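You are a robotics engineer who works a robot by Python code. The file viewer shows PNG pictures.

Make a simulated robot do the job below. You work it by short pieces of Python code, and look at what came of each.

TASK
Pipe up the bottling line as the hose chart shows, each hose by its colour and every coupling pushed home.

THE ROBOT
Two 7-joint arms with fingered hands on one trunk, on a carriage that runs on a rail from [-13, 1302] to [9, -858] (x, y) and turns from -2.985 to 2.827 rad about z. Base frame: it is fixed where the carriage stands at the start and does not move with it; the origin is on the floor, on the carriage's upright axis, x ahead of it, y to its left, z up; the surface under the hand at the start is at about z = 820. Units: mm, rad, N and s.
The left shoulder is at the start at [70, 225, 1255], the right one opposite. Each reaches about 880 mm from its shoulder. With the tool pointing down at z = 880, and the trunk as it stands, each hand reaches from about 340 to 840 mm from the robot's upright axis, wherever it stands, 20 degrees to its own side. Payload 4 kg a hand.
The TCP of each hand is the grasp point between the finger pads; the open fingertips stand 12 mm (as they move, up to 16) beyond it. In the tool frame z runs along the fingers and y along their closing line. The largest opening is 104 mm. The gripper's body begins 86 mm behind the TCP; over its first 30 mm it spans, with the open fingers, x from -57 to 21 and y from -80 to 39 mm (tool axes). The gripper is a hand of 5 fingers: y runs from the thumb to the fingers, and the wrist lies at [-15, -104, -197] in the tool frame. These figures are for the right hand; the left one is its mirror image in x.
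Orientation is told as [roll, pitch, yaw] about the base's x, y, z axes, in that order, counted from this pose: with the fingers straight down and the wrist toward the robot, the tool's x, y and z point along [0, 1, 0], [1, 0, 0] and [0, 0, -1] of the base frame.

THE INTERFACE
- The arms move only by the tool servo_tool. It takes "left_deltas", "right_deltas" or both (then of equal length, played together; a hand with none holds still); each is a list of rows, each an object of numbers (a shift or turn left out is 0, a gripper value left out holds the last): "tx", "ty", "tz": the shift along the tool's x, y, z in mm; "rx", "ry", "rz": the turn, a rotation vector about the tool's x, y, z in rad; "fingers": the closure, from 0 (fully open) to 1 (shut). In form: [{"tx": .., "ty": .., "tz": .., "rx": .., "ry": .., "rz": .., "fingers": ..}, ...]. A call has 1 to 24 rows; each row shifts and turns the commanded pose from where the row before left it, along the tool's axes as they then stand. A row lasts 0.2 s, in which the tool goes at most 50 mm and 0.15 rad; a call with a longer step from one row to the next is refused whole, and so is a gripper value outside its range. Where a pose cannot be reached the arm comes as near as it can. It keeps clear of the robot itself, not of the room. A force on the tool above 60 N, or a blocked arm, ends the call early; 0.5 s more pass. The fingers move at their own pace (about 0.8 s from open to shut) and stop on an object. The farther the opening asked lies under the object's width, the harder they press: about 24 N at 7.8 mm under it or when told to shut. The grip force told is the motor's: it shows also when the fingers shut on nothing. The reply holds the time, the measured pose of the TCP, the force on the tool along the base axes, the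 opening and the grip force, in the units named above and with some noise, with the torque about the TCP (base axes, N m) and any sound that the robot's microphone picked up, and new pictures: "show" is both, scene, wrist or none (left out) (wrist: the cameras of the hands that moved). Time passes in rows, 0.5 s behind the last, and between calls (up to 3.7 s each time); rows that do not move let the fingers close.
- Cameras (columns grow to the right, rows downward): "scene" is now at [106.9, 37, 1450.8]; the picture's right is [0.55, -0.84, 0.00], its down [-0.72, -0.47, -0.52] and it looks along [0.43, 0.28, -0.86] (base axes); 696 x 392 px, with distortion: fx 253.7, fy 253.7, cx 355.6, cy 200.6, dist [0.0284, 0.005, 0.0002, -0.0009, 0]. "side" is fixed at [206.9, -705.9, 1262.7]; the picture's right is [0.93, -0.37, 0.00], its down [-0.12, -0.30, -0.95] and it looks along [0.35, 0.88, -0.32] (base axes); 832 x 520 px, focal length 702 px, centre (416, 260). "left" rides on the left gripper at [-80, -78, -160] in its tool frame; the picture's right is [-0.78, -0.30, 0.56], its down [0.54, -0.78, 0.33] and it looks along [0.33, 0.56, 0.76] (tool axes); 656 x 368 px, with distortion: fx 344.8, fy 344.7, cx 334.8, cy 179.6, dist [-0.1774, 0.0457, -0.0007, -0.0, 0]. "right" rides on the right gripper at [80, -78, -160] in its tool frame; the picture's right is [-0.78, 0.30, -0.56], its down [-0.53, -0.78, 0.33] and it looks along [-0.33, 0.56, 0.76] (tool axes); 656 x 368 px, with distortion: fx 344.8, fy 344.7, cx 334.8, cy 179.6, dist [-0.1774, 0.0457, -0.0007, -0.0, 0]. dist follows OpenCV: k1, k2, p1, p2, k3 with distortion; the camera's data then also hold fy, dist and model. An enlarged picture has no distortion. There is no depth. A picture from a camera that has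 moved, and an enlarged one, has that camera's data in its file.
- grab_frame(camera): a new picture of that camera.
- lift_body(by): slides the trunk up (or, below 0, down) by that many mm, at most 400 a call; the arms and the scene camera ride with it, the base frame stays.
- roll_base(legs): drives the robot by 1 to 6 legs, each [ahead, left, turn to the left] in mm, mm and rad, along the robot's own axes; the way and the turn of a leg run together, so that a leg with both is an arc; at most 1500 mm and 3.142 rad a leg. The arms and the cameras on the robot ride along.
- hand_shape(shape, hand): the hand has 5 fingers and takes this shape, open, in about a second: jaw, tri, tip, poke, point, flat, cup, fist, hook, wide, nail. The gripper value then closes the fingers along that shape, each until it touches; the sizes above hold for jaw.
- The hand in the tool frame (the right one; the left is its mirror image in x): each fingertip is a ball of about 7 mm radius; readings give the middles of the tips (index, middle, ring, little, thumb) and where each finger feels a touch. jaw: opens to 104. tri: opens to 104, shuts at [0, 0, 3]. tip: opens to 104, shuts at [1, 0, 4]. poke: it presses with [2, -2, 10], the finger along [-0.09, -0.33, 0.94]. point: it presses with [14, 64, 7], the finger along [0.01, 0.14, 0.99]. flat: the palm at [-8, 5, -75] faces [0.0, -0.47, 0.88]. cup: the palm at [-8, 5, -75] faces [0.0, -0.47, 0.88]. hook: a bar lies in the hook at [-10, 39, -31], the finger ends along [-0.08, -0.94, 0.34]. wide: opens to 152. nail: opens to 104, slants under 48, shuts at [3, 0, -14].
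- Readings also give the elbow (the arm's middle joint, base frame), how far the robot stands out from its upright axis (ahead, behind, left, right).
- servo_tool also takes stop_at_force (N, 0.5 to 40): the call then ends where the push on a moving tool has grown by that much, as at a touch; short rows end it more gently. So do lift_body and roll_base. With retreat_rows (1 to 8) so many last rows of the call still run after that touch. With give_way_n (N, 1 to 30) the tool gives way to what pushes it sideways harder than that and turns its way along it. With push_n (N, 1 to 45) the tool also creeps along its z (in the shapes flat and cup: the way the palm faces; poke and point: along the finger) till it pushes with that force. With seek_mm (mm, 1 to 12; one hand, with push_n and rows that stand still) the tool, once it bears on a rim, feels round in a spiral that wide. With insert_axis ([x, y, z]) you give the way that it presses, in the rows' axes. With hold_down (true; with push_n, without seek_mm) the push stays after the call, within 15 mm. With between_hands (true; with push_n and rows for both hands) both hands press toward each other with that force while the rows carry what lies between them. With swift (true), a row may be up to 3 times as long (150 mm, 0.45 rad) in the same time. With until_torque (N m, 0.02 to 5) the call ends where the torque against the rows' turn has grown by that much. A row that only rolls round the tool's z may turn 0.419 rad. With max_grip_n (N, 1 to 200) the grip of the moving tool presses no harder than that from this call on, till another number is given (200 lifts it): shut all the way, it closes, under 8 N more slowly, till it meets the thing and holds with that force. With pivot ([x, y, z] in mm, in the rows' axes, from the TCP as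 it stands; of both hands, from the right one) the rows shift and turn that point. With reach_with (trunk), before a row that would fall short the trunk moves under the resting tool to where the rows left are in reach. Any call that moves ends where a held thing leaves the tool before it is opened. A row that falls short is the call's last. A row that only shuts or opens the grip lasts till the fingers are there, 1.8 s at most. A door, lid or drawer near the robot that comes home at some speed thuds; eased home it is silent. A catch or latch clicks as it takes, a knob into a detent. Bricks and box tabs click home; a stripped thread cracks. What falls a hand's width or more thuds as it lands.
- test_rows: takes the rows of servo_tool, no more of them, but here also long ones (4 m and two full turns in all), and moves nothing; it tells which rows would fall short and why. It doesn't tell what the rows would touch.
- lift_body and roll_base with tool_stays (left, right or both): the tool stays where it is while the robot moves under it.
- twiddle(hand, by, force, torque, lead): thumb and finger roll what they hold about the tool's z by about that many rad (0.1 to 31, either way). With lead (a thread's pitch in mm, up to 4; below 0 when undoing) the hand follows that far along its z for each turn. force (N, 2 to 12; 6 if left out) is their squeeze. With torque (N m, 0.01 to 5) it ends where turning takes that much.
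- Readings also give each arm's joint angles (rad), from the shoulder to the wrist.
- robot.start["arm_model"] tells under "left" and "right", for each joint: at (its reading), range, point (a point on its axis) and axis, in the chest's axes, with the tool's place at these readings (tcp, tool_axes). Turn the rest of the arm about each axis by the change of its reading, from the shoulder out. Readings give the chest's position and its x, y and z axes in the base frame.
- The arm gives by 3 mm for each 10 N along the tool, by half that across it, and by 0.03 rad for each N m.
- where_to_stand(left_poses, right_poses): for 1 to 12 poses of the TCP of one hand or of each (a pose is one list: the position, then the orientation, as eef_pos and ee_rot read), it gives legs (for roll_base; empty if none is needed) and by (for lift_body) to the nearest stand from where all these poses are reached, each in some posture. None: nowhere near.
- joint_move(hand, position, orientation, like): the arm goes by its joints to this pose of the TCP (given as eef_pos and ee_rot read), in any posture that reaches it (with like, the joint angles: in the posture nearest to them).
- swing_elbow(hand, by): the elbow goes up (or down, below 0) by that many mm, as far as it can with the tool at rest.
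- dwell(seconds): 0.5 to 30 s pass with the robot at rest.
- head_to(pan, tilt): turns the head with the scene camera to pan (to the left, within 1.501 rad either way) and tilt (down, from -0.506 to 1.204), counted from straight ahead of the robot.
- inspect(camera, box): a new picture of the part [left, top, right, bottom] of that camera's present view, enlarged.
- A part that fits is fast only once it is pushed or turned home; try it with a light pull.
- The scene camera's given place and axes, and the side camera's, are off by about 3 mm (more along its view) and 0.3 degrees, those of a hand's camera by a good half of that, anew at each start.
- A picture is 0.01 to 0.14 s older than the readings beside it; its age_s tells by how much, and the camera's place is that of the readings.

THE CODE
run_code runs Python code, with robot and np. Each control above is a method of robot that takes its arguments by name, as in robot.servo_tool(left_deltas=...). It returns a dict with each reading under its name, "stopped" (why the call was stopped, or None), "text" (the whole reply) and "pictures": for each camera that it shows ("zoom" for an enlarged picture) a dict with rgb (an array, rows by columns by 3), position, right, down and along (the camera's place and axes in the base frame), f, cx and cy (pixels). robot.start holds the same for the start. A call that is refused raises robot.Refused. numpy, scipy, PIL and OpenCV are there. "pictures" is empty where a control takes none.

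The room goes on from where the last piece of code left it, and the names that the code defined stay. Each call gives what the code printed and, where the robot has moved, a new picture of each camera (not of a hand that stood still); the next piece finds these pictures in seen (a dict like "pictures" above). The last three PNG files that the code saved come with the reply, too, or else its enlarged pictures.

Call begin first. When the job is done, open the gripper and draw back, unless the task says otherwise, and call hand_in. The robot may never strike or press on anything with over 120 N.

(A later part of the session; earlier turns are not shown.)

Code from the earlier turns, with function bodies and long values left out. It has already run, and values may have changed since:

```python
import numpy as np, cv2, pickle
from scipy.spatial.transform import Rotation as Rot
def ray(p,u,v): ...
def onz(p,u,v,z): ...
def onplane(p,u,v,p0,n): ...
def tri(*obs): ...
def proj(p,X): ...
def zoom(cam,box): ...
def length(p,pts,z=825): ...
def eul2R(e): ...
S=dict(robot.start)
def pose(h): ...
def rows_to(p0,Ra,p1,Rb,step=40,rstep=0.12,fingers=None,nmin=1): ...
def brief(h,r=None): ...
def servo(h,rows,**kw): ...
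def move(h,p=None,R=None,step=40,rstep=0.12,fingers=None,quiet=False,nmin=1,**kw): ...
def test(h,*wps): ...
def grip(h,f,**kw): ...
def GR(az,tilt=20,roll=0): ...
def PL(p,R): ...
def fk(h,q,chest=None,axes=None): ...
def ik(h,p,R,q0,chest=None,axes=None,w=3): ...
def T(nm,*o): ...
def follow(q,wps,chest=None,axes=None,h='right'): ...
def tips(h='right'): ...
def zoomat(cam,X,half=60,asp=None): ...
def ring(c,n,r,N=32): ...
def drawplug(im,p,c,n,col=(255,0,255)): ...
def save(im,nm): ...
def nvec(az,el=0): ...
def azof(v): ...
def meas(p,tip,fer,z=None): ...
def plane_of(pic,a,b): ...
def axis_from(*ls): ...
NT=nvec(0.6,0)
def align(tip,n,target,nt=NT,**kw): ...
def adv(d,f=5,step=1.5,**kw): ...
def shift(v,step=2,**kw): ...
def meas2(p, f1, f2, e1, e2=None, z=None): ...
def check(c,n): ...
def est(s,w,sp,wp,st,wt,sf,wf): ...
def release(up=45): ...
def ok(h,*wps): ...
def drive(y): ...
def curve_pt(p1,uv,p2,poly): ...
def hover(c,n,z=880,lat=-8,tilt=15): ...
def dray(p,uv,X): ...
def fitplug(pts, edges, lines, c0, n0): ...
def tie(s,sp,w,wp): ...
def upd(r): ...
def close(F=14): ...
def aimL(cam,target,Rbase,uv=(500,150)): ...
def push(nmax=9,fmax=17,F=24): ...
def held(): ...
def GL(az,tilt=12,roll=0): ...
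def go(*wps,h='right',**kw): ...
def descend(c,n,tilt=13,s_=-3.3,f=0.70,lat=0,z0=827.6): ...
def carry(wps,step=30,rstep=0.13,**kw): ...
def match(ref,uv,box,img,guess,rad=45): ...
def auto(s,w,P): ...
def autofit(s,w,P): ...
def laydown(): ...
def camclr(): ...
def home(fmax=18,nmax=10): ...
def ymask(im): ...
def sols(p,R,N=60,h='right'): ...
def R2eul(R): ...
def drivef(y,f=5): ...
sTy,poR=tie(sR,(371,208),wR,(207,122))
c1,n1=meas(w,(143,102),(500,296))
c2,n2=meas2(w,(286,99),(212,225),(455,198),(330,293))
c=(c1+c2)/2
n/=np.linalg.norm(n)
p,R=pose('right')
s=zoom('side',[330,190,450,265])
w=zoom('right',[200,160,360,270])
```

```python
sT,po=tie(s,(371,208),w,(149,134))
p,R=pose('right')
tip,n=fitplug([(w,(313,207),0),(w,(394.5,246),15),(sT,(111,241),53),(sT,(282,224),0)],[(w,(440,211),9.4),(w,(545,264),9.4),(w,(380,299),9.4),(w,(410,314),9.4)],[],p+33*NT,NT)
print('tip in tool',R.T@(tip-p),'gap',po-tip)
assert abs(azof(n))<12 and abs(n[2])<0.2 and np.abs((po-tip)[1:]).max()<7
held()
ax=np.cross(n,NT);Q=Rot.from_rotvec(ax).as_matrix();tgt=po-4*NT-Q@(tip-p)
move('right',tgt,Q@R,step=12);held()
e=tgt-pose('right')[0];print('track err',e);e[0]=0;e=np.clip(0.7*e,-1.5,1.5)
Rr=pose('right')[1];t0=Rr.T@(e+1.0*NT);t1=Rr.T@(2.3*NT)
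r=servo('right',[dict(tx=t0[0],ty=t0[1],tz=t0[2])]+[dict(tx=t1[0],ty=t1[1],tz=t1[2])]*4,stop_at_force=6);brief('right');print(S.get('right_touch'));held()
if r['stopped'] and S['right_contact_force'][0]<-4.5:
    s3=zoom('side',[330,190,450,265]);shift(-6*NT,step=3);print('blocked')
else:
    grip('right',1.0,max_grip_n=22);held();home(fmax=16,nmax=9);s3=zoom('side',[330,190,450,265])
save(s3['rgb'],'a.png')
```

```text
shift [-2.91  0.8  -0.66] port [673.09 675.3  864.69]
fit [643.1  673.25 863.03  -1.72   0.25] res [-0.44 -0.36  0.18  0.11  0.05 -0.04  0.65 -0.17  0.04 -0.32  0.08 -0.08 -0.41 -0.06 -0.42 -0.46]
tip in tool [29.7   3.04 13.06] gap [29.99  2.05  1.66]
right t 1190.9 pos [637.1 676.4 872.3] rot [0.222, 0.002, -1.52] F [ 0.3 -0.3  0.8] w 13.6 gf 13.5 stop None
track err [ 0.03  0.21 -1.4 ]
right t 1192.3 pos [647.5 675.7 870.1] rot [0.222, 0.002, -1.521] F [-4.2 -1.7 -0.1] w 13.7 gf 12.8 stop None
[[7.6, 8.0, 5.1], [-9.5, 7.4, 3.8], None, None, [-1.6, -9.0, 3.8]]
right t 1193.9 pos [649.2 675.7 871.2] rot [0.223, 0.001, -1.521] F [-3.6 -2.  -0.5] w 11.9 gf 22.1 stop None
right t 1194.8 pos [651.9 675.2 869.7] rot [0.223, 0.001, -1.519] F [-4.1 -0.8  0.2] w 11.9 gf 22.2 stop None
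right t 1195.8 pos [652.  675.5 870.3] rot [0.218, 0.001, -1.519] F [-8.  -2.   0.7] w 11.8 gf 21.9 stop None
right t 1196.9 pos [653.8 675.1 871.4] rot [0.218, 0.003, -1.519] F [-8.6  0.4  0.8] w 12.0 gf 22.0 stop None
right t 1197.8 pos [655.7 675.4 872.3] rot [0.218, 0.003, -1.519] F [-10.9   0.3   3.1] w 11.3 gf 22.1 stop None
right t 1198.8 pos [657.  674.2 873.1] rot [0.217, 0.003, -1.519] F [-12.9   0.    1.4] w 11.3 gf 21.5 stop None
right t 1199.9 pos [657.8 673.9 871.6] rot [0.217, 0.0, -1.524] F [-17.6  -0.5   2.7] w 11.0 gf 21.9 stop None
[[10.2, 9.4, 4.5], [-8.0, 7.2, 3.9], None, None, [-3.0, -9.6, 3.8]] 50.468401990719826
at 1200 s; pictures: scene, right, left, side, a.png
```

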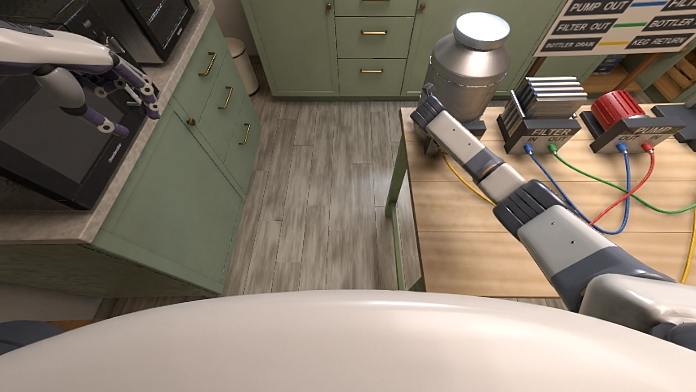

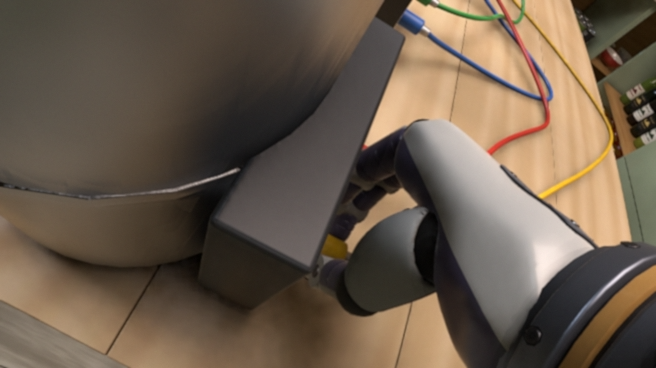

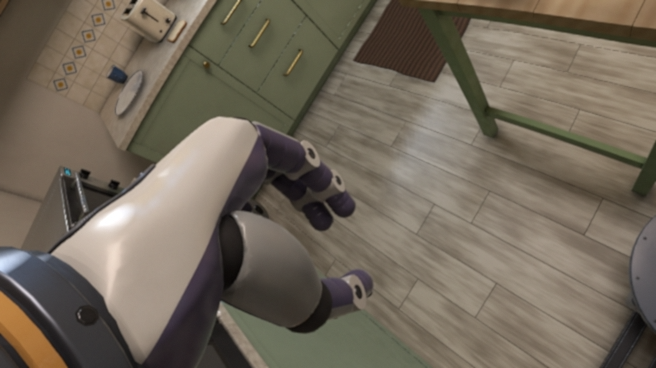

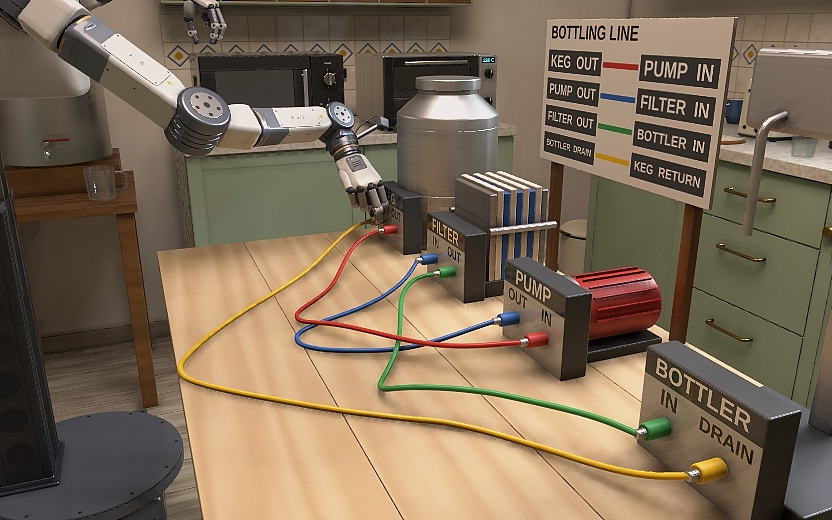

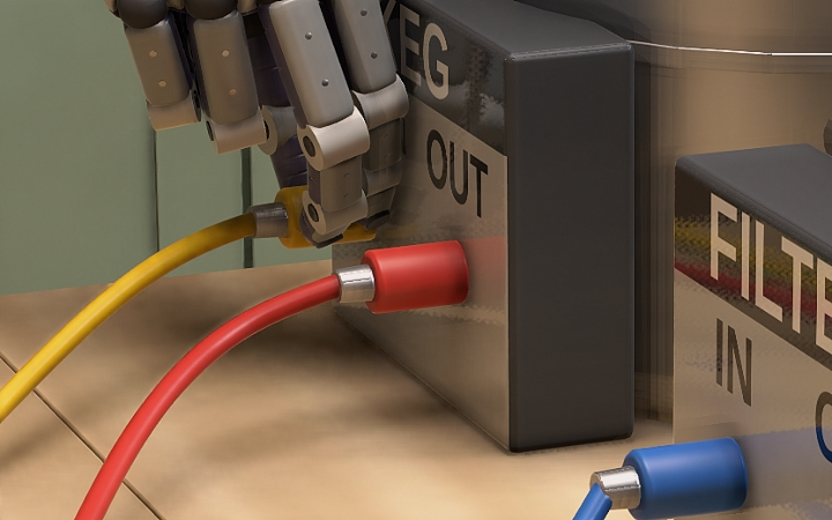

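```python
poR=po.copy()
release()
go(([618,675,920],GR(0.6,17)),step=15)
s=zoom('side',[355,203,415,241]);w=zoomat('right',poR-14*NT,50)
save(s['rgb'],'a.png');save(w['rgb'],'b.png')
```

```text
right t 1201.1 pos [658.1 673.4 872.3] rot [0.221, 0.001, -1.52] F [-2.6 -1.1 -0.1] w 10.9 gf 22.7 stop None
right t 1204.5 pos [643.9 675.9 870.9] rot [0.223, 0.003, -1.517] F [-0.6  0.5  0.5] w 34.1 gf 0.1 stop None
right t 1206.3 pos [621.2 677.  917.1] rot [0.223, 0.003, -1.517] F [ 0.2  0.3 -0.9] w 34.1 gf 0.0 stop None
right t 1207.0 pos [617.2 674.5 919.7] rot [0.295, 0.001, -1.564] F [-0.5  0.3 -0.5] w 34.1 gf 0.0 stop None
at 1207 s; pictures: scene, right, left, side, a.png, b.png
```

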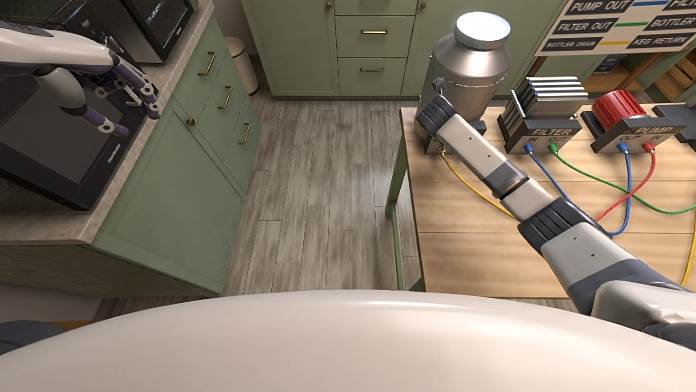

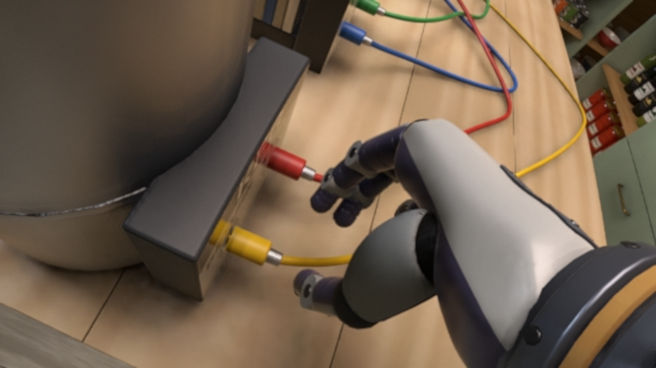

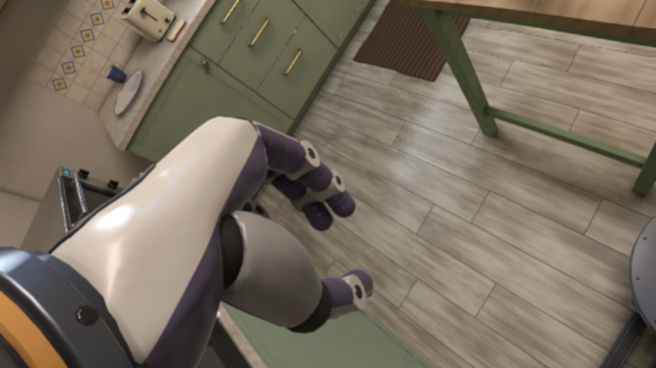

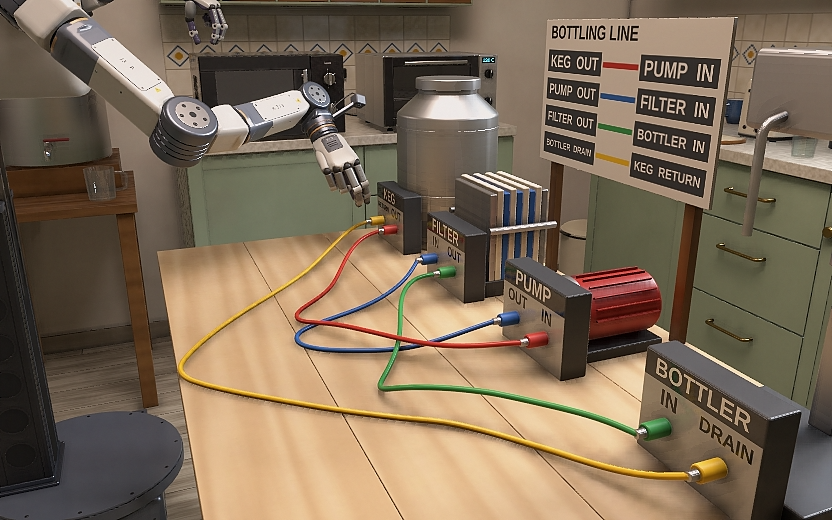

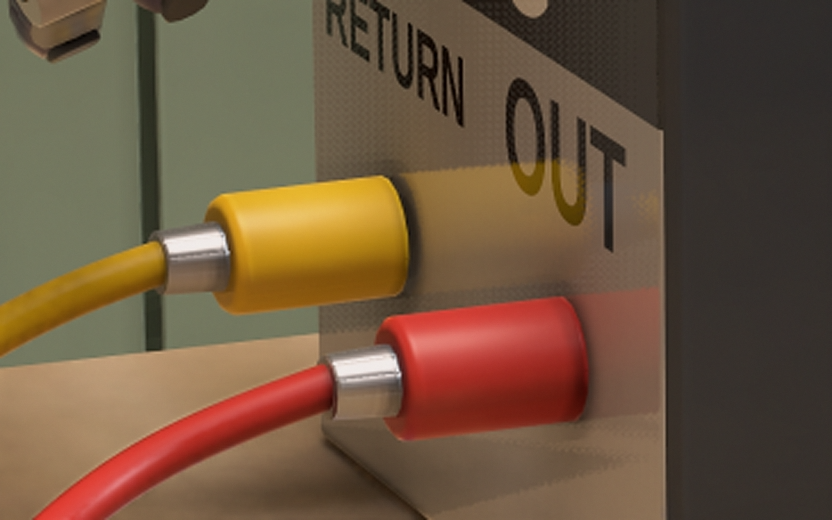

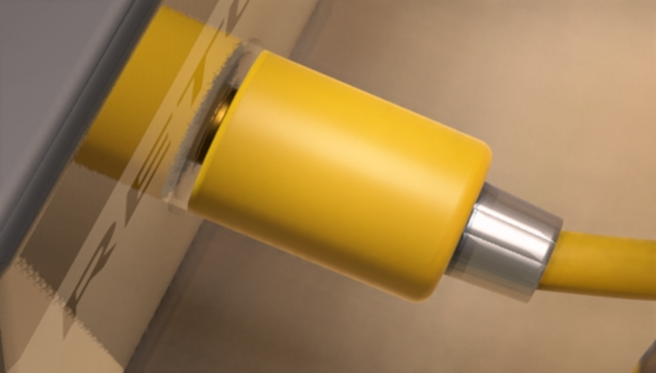

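```python
print(poR, NT)
print(pose('right'))
```

```text
[673.09 675.3  864.69] [1.   0.01 0.  ]
(array([617.2, 674.5, 919.7]), array([[ 0.96,  0.01,  0.29],
       [ 0.01, -1.  ,  0.  ],
       [ 0.29, -0.  , -0.96]]))
at 1207 s; pictures: none, as the robot has not moved
```

```python
w=zoomat('right',poR-14*NT,50);save(w['rgb'],'w.png')
s=zoom('side',[355,203,415,241]);save(s['rgb'],'s.png')
p=robot.grab_frame(camera='right')['pictures']['right'];save(p['rgb'],'r.png')
```

```text
at 1207 s; pictures: w.png, s.png, r.png
```

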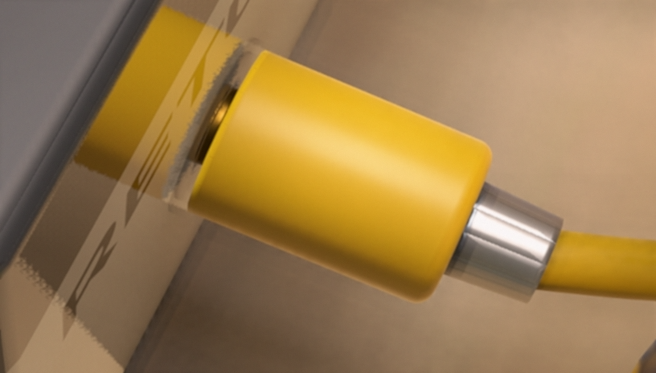

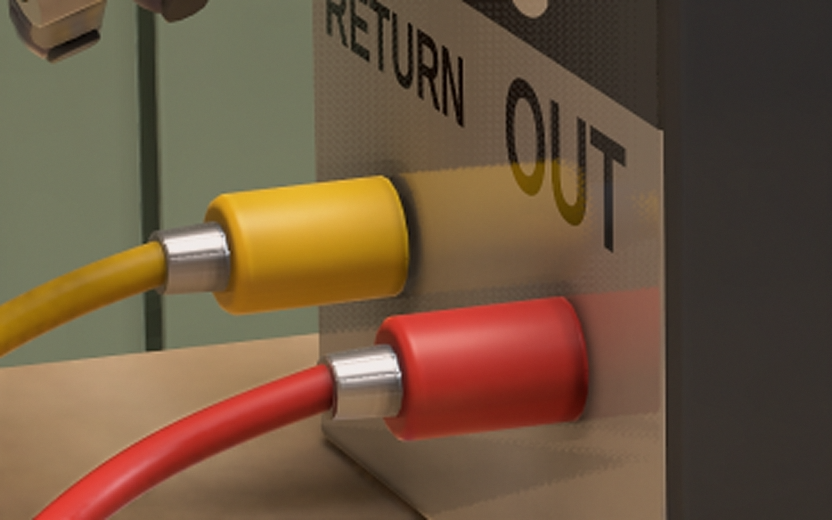

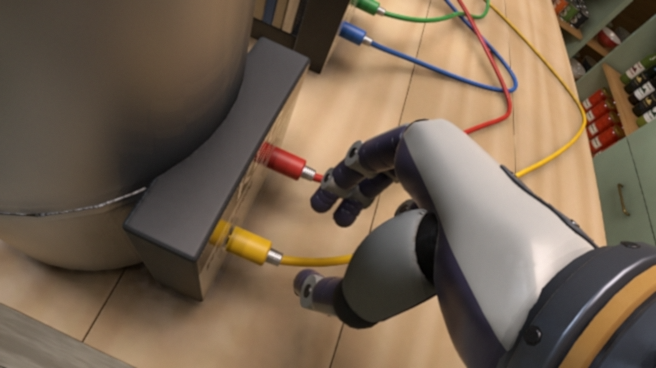

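```python
cg=poR-(14+1.5)*NT; R=GR(0.6,14); pt=cg-7.5*NT; pt[2]=870
ok('right',(pt+np.array([-8,0,25]),R),(pt,R),(pt+8*NT,R))
go((pt+np.array([-8,0,25]),R),step=12,fingers=0.70)
r=move('right',pt,R,step=5,stop_at_force=4)
tp=tips();print((tp[[0,1,4]]-cg)@NT, tp[[0,1,4]])
check(cg,NT)
s=zoom('side',[345,190,425,240]);save(s['rgb'],'s.png')
```

```text
right t 1208.0 pos [642.9 673.4 895.5] rot [0.244, -0.006, -1.558] F [-0.6  0.4  0.4] w 31.4 gf 0.2 stop None
right t 1209.6 pos [649.3 676.1 870.3] rot [0.244, 0.004, -1.557] F [ 0.4 -0.6  0. ] w 31.5 gf 0.1 stop None
[  1.81 -16.01  -6.58] [[659.62 653.95 868.48]
 [641.8  653.02 864.35]
 [650.75 699.33 868.26]]
tips along [  1.81 -16.01  -6.58] z [868.48 864.35 868.26]
at 1210 s; pictures: scene, right, side, a.png, s.png
```

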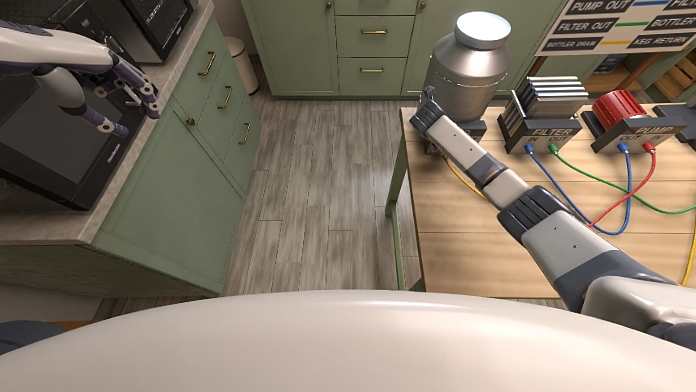

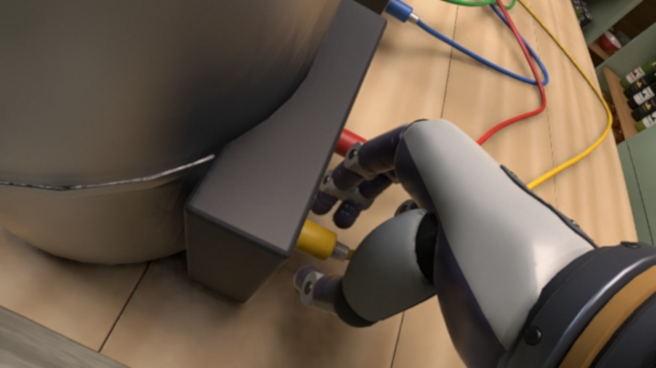

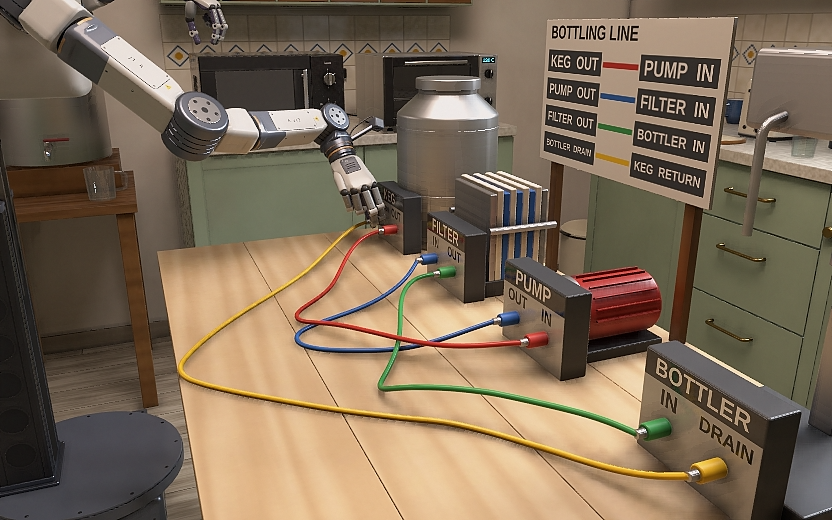

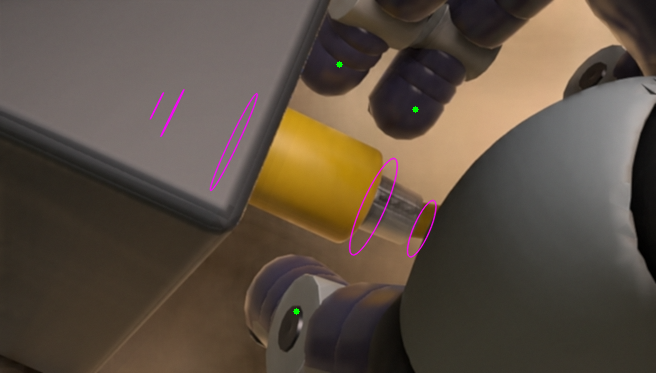

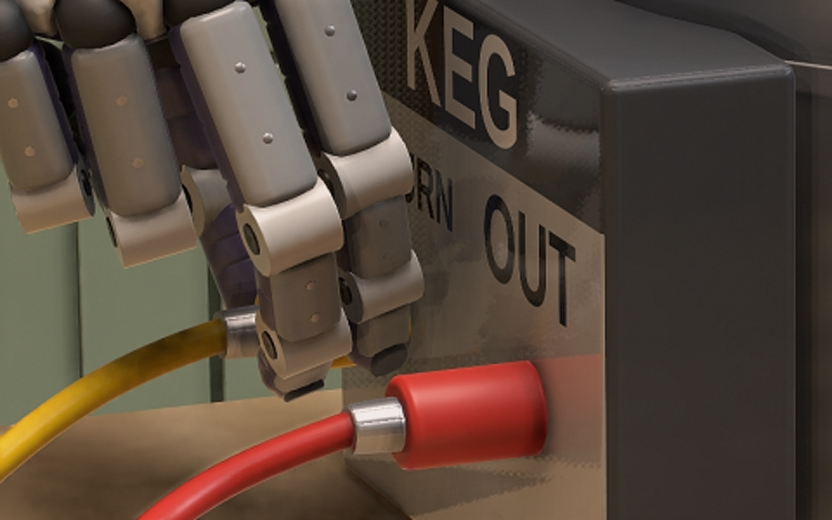

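```python
shift([-0.8,-0.8,-0.5])
close(24)
home()
```

```text
right t 1210.2 pos [649.7 676.2 869.7] rot [0.246, 0.004, -1.557] F [ 0.5 -0.3 -0.1] w 31.5 gf 0.0 stop None
right t 1212.2 pos [648.7 675.  869.1] rot [0.244, 0.004, -1.559] F [-2.  -0.5  0.3] w 12.2 gf 24.4 stop None
[[9.3, 9.2, 4.2], [-6.6, 7.5, 3.0], None, None, [0.6, -10.2, 3.7]] [[9.3, 13.1, 3.7], [-8.9, 9.8, 3.5], [-24.6, -7.0, -62.4], [-36.0, -7.2, -68.0], [-0.7, -15.2, 3.2]]
right t 1213.0 pos [649.1 674.7 869.6] rot [0.243, 0.003, -1.564] F [-6.2  0.1 -0.1] w 10.0 gf 24.1 stop None
right t 1214.0 pos [648.7 675.2 867.8] rot [0.24, 0.004, -1.565] F [-10.4   0.2   0.8] w 10.3 gf 23.6 stop None
right t 1214.9 pos [650.4 674.1 869.5] rot [0.238, 0.003, -1.568] F [-13.8  -0.9   1.6] w 10.1 gf 23.6 stop None
right t 1215.9 pos [651.2 674.9 869.2] rot [0.236, 0.003, -1.567] F [-16.9   0.6   1.9] w 10.7 gf 24.0 stop None
right t 1216.8 pos [652.6 675.4 869.1] rot [0.233, 0.004, -1.57] F [-20.4  -1.1   1.1] w 11.1 gf 24.6 stop None
[[7.3, 9.2, 4.8], [-8.5, 7.4, 3.1], None, None, [-2.2, -9.2, 3.2]] 52.732179757676874
at 1217 s; pictures: scene, right, left, side
```

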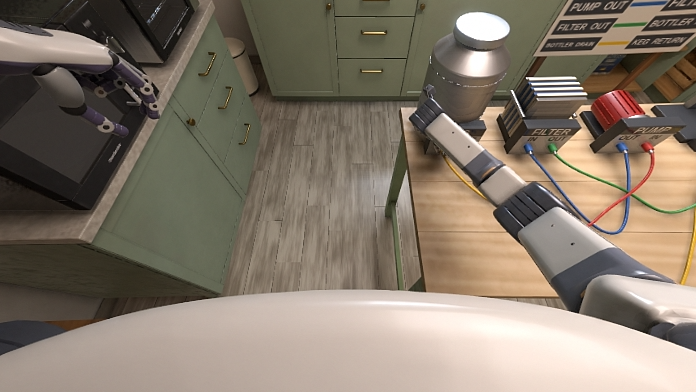

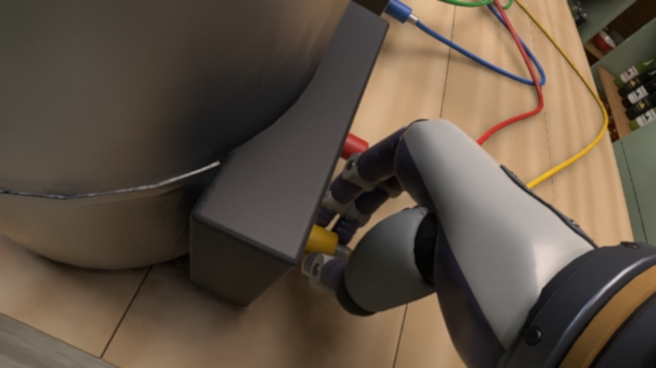

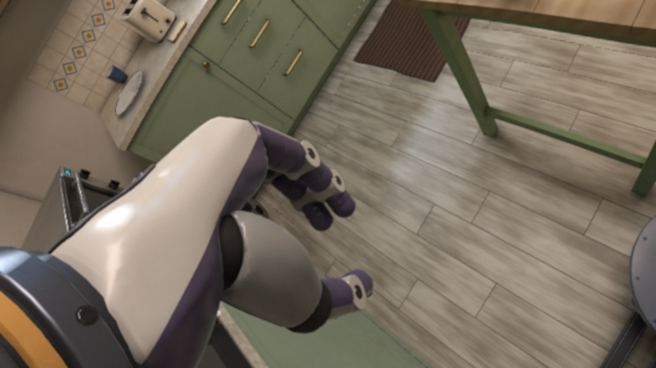

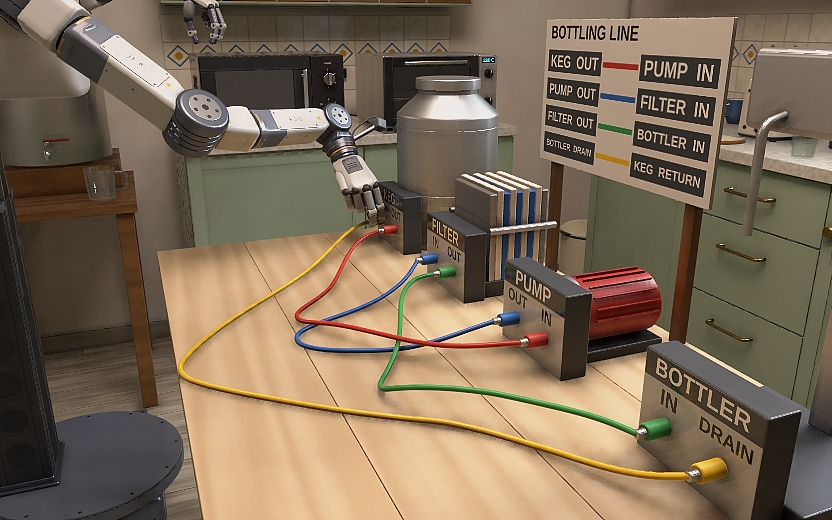

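```python
release()
go(([618,675,920],GR(0.6,17)))
w=zoomat('right',poR-14*NT,50);save(w['rgb'],'w.png')
s=zoom('side',[355,203,415,241]);save(s['rgb'],'s.png')
```

```text
right t 1218.0 pos [650.9 674.8 870.6] rot [0.241, 0.004, -1.566] F [-8.3 -0.1  0.3] w 11.2 gf 24.2 stop None
right t 1221.6 pos [639.8 674.9 869.9] rot [0.244, 0.003, -1.564] F [0.5 0.4 0. ] w 34.4 gf 0.1 stop None
right t 1223.2 pos [615.9 675.9 916.5] rot [0.244, 0.003, -1.564] F [-0.9  0.9 -0.2] w 34.4 gf 0.2 stop None
right t 1223.9 pos [618.6 673.7 918.2] rot [0.298, 0.002, -1.558] F [ 0.2 -0.6 -0.3] w 34.4 gf 0.0 stop None
at 1224 s; pictures: scene, right, left, side, w.png, s.png
```

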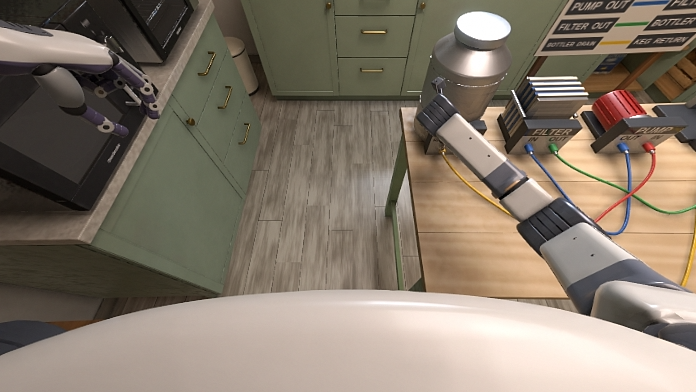

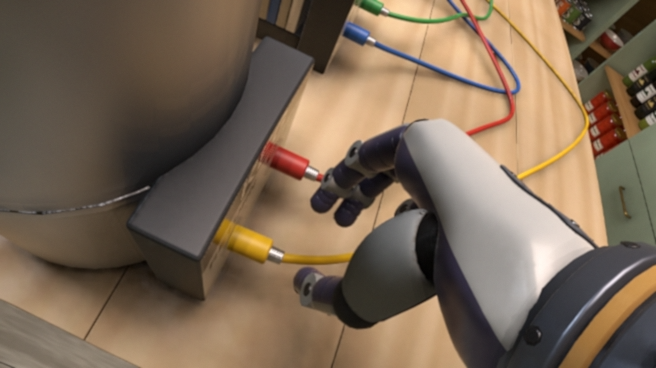

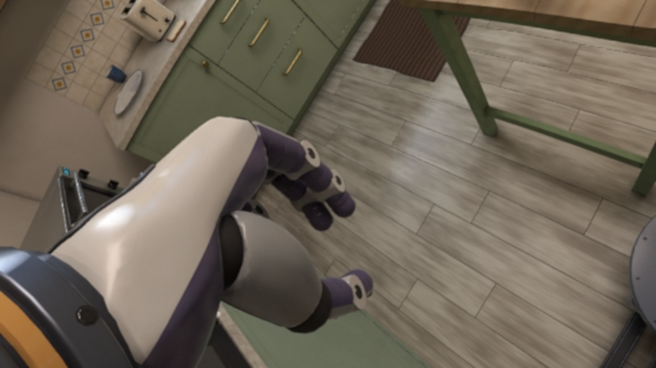

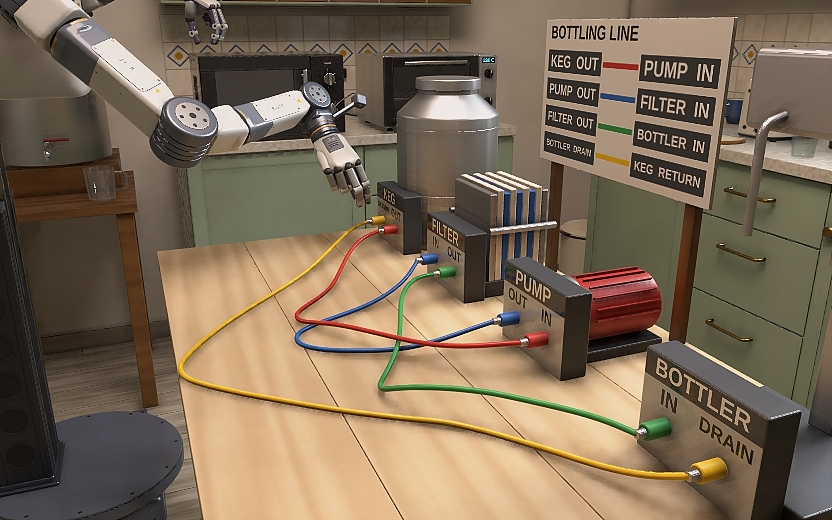

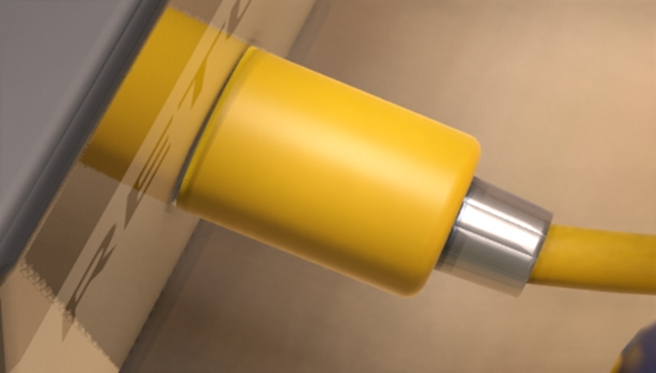

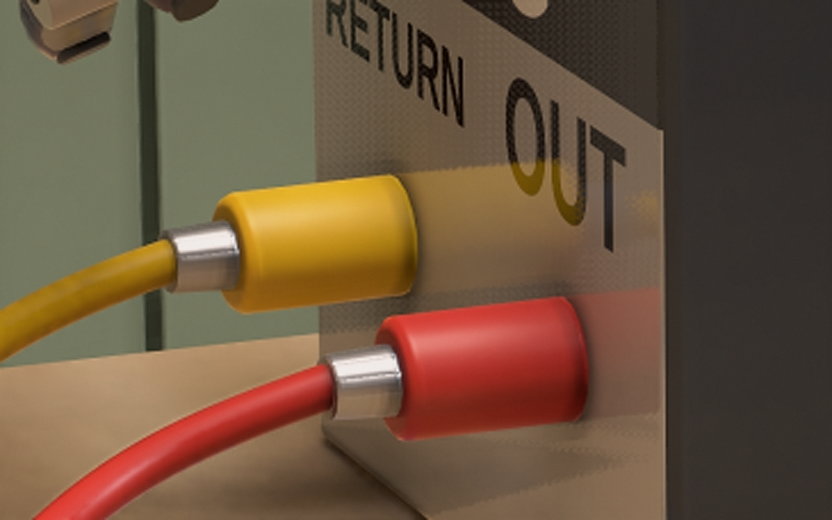

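```python
ports={'KR':poR,'KO':np.array([673.3,599.5,864.5]),'FI':np.array([677,394.5,864.5]),'FO':np.array([677.5,319,864.5]),'PO':np.array([680,104,864.5]),'PI':np.array([679,28,864.5]),'BI':np.array([682.7,-205,864.5]),'BD':np.array([682.5,-281,864.5])}
w=zoomat('right',ports['KO']-14*NT,40);save(w['rgb'],'w.png')
go(([600,675,990],GR(0.6,17)))
print(S['robot x, y, heading'])
drive(S['robot x, y, heading'][1]-(675-357))
```

```text
right t 1225.3 pos [602.  674.7 991.5] rot [0.297, 0.001, -1.56] F [0.3 0.8 0.2] w 34.4 gf 0.0 stop None
[-4.1, 956.4, 0.002]
base [-4.6, 643.5, 0.006] None
right t 1228.1 pos [602.6 363.6 991.2] rot [0.296, -0.001, -1.558] F [-0.2 -0.1  0.5] w 34.4 gf 0.0 stop None
at 1228 s; pictures: scene, right, left, side, w.png
```

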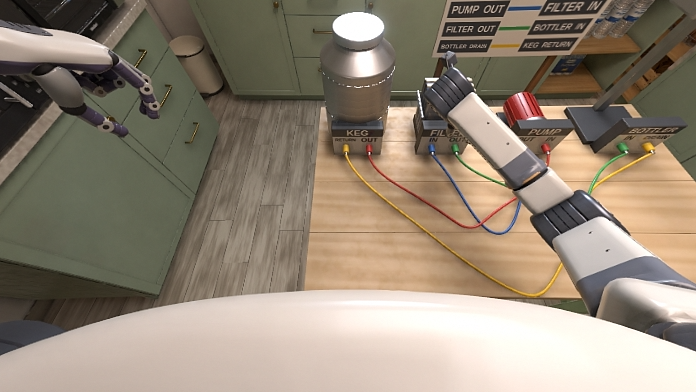

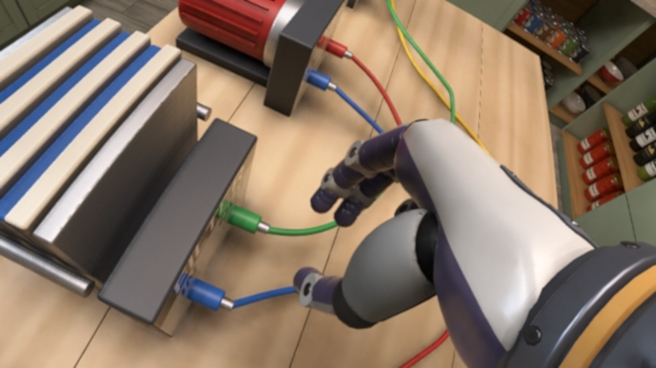

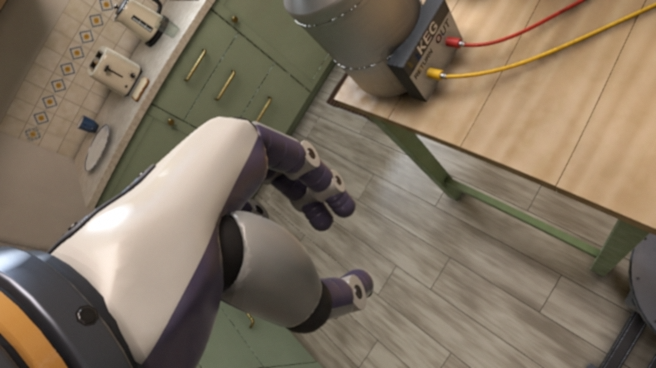

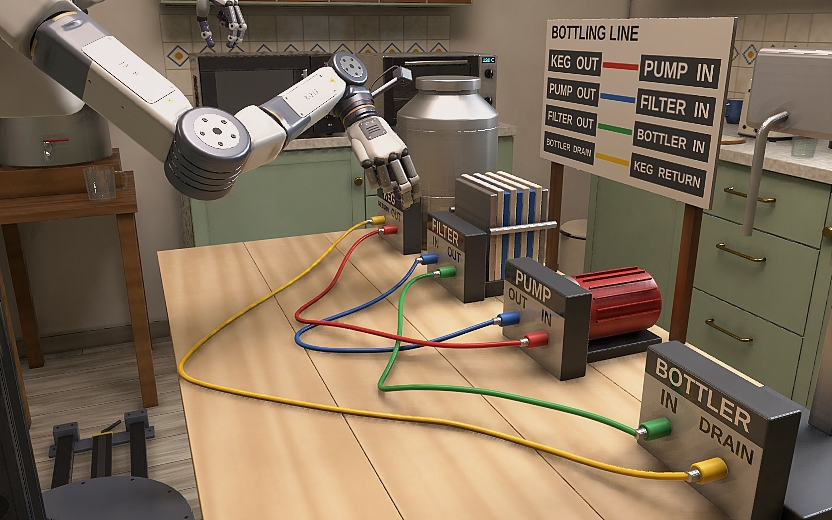

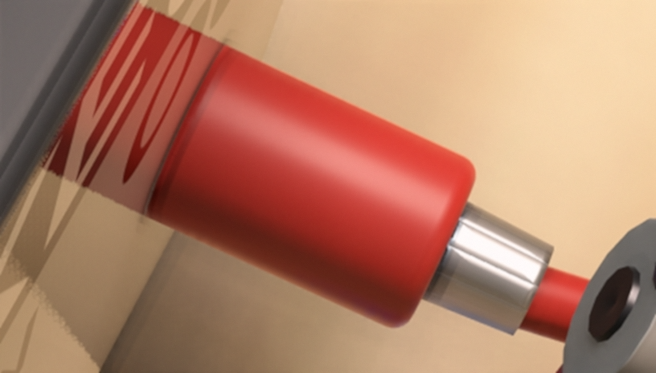

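```python
go(([624,385,955],GR(0.6,17)))
w1=zoomat('right',ports['FI']-14*NT,42);w2=zoomat('right',ports['FO']-14*NT,42)
save(np.vstack([w1['rgb'],w2['rgb']]) if w1['rgb'].shape[1]==w2['rgb'].shape[1] else w1['rgb'],'w.png')
```

```text
right t 1228.9 pos [625.  384.3 955. ] rot [0.296, -0.001, -1.56] F [-0.3 -0.1 -0.3] w 34.4 gf 0.1 stop None
at 1229 s; pictures: scene, right, side, w.png
```

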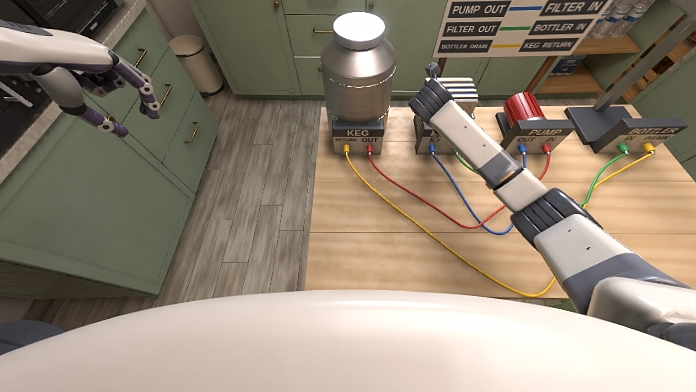

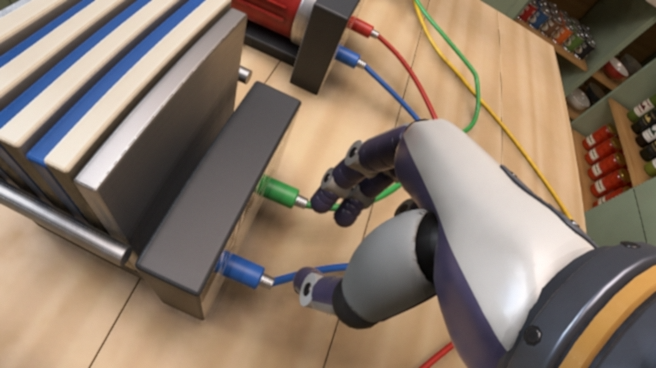

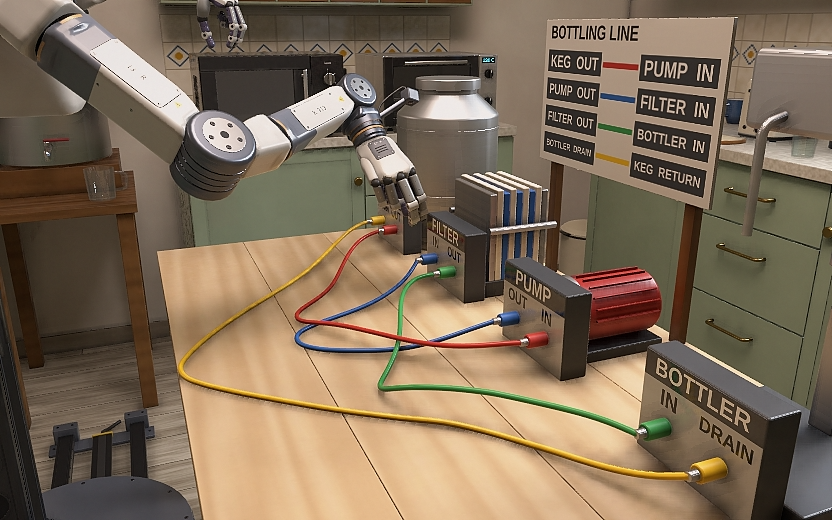

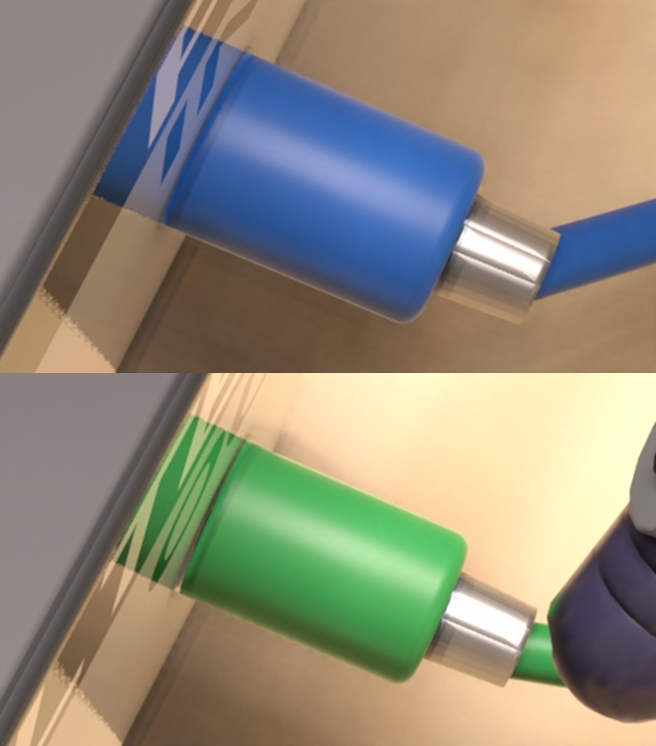

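```python
go(([622,319,920],GR(0.6,17)))
w=zoomat('right',ports['FO']-14*NT,50);save(w['rgb'],'w.png')
```

```text
right t 1229.7 pos [621.8 318.2 919. ] rot [0.296, 0.003, -1.557] F [0.4 1.  0.2] w 34.4 gf 0.0 stop None
at 1230 s; pictures: scene, right, side, w.png
```

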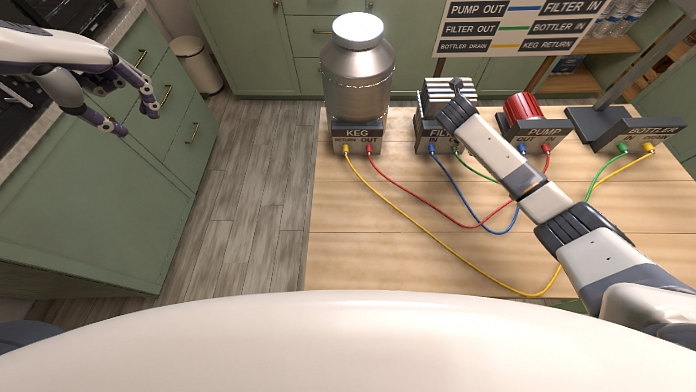

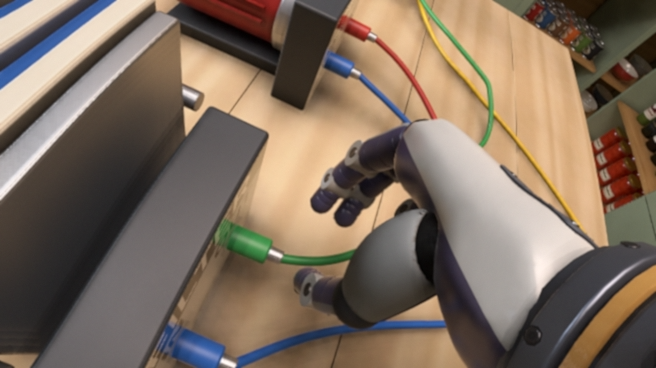

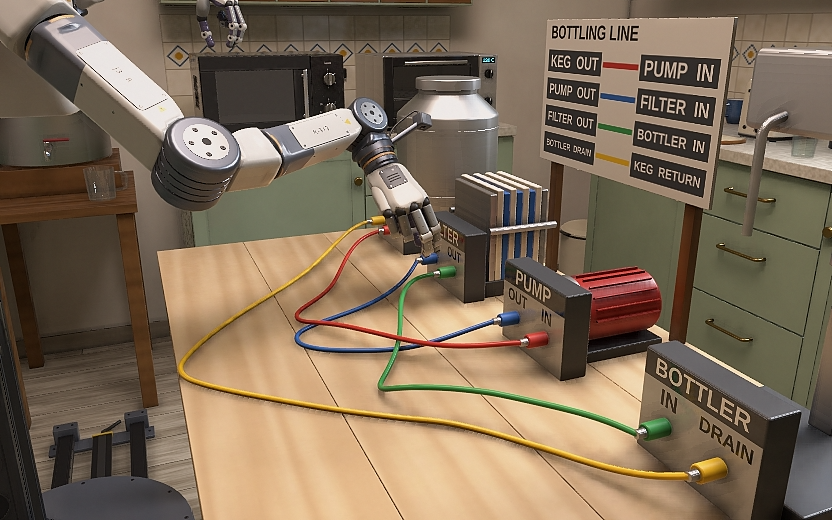

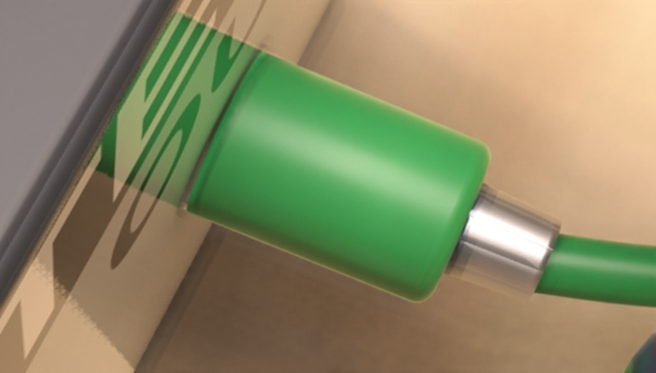

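```python
def pregrip(port,gap):
    cg=port-(14+gap)*NT; R=GR(0.6,14); pt=cg-7.5*NT; pt[2]=869.5
    ok('right',(pt+np.array([-8,0,25]),R),(pt,R),(pt+8*NT,R))
    go((pt+np.array([-8,0,25]),R),step=12,fingers=0.70)
    r=move('right',pt,R,step=5,stop_at_force=4)
    check(cg,NT);print(tips()[[0,1,4]],camclr())
    return cg
cg=pregrip(ports['FO'],0.4)
```

```text
right t 1230.7 pos [648.  320.4 895.4] rot [0.25, 0.002, -1.56] F [ 0.9  0.3 -0.2] w 30.3 gf 0.1 stop None
right t 1232.2 pos [657.6 318.5 870. ] rot [0.241, 0.002, -1.563] F [ 0.  -0.9 -0.8] w 30.3 gf 0.1 stop None
tips along [  4.4  -12.89  -4.99] z [868.8  863.32 867.79]
[[667.73 296.58 868.8 ]
 [650.44 296.46 863.32]
 [657.86 342.61 867.79]] 159.85652668418976
at 1232 s; pictures: scene, right, side, a.png
```

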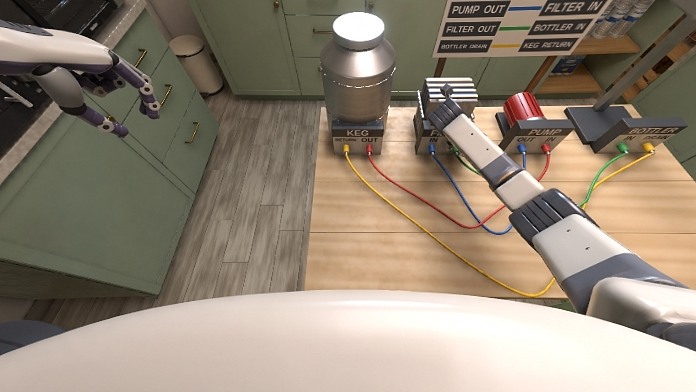

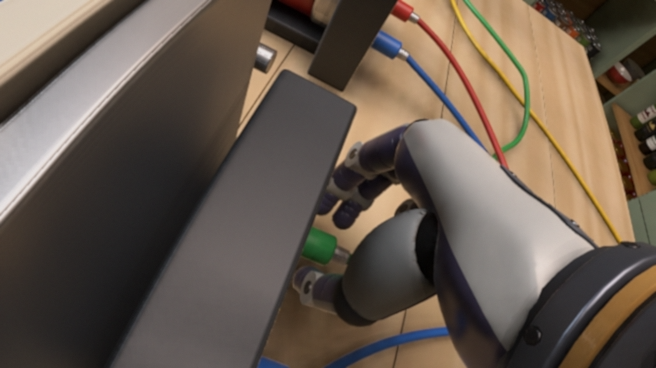

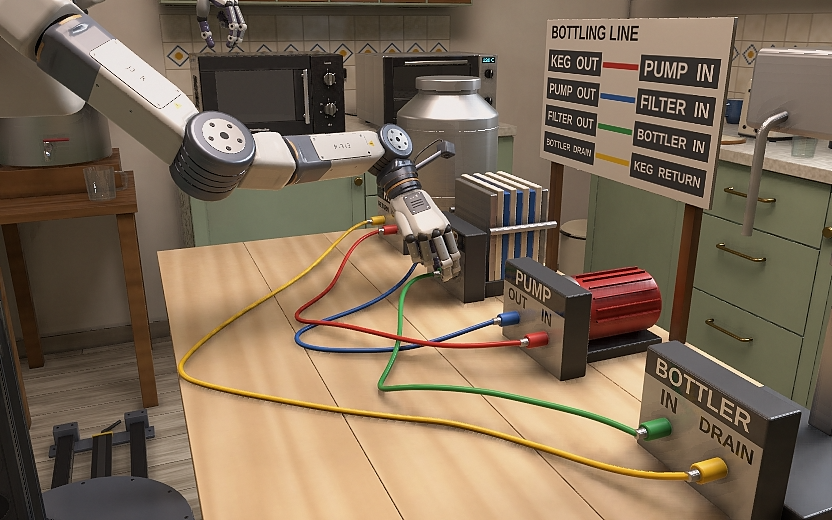

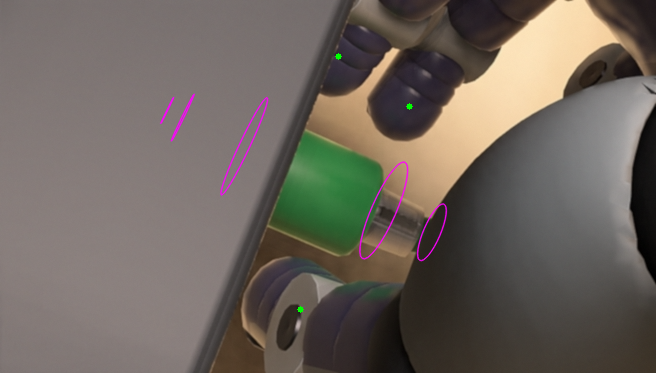

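```python
shift([-1.5,0,0])
close(24)
home()
release()
go(([622,319,920],GR(0.6,17)))
w=zoomat('right',ports['FO']-14*NT,50);save(w['rgb'],'w.png')
```

```text
right t 1232.7 pos [654.2 318.6 870.4] rot [0.241, 0.002, -1.563] F [ 0.  -0.6 -0.1] w 30.3 gf 0.0 stop None
right t 1234.9 pos [654.1 318.4 869.7] rot [0.241, 0.002, -1.565] F [-3.4  0.2  0.4] w 10.0 gf 23.8 stop None
[[7.7, 8.2, 4.3], [-5.2, 8.0, 4.6], None, None, [0.9, -9.6, 3.5]] [[8.5, 12.3, 4.0], [-8.6, 11.7, 4.6], [-25.0, -5.3, -65.2], [-37.0, -5.8, -69.3], [1.1, -14.9, 2.6]]
right t 1235.9 pos [655.6 318.1 868.8] rot [0.238, 0.003, -1.565] F [-6.5  1.4 -0.4] w 8.9 gf 24.1 stop None
right t 1236.8 pos [656.  318.1 868.7] rot [0.237, 0.001, -1.565] F [-10.    1.4   1.2] w 8.9 gf 24.5 stop None
right t 1237.6 pos [655.3 319.1 869.6] rot [0.232, 0.002, -1.568] F [-12.8   1.7   0.3] w 8.8 gf 23.8 stop None
right t 1238.5 pos [655.8 319.  869.7] rot [0.23, 0.0, -1.57] F [-17.6   0.5   0.7] w 8.9 gf 23.9 stop None
right t 1239.4 pos [656.8 318.9 869. ] rot [0.23, 0.001, -1.571] F [-22.6   1.1   0.6] w 9.7 gf 23.6 stop None
[[7.6, 7.3, 3.7], [-8.4, 7.3, 4.1], None, None, [-1.8, -10.3, 3.6]] 158.899274380912
right t 1240.6 pos [655.6 318.3 869.6] rot [0.238, 0.0, -1.566] F [-9.9 -1.3  0.1] w 9.8 gf 24.5 stop None
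right t 1244.6 pos [645.3 319.  869.2] rot [0.238, 0.0, -1.566] F [ 1.2  0.4 -0.4] w 33.6 gf 0.0 stop None
right t 1246.4 pos [623.1 319.6 913.3] rot [0.238, 0.0, -1.566] F [-1.1  0.6  0.2] w 33.6 gf 0.1 stop None
right t 1247.2 pos [621.7 318.6 920.5] rot [0.298, 0.0, -1.558] F [ 0.3  0.8 -0.8] w 33.6 gf 0.0 stop None
at 1247 s; pictures: scene, right, side, w.png
```

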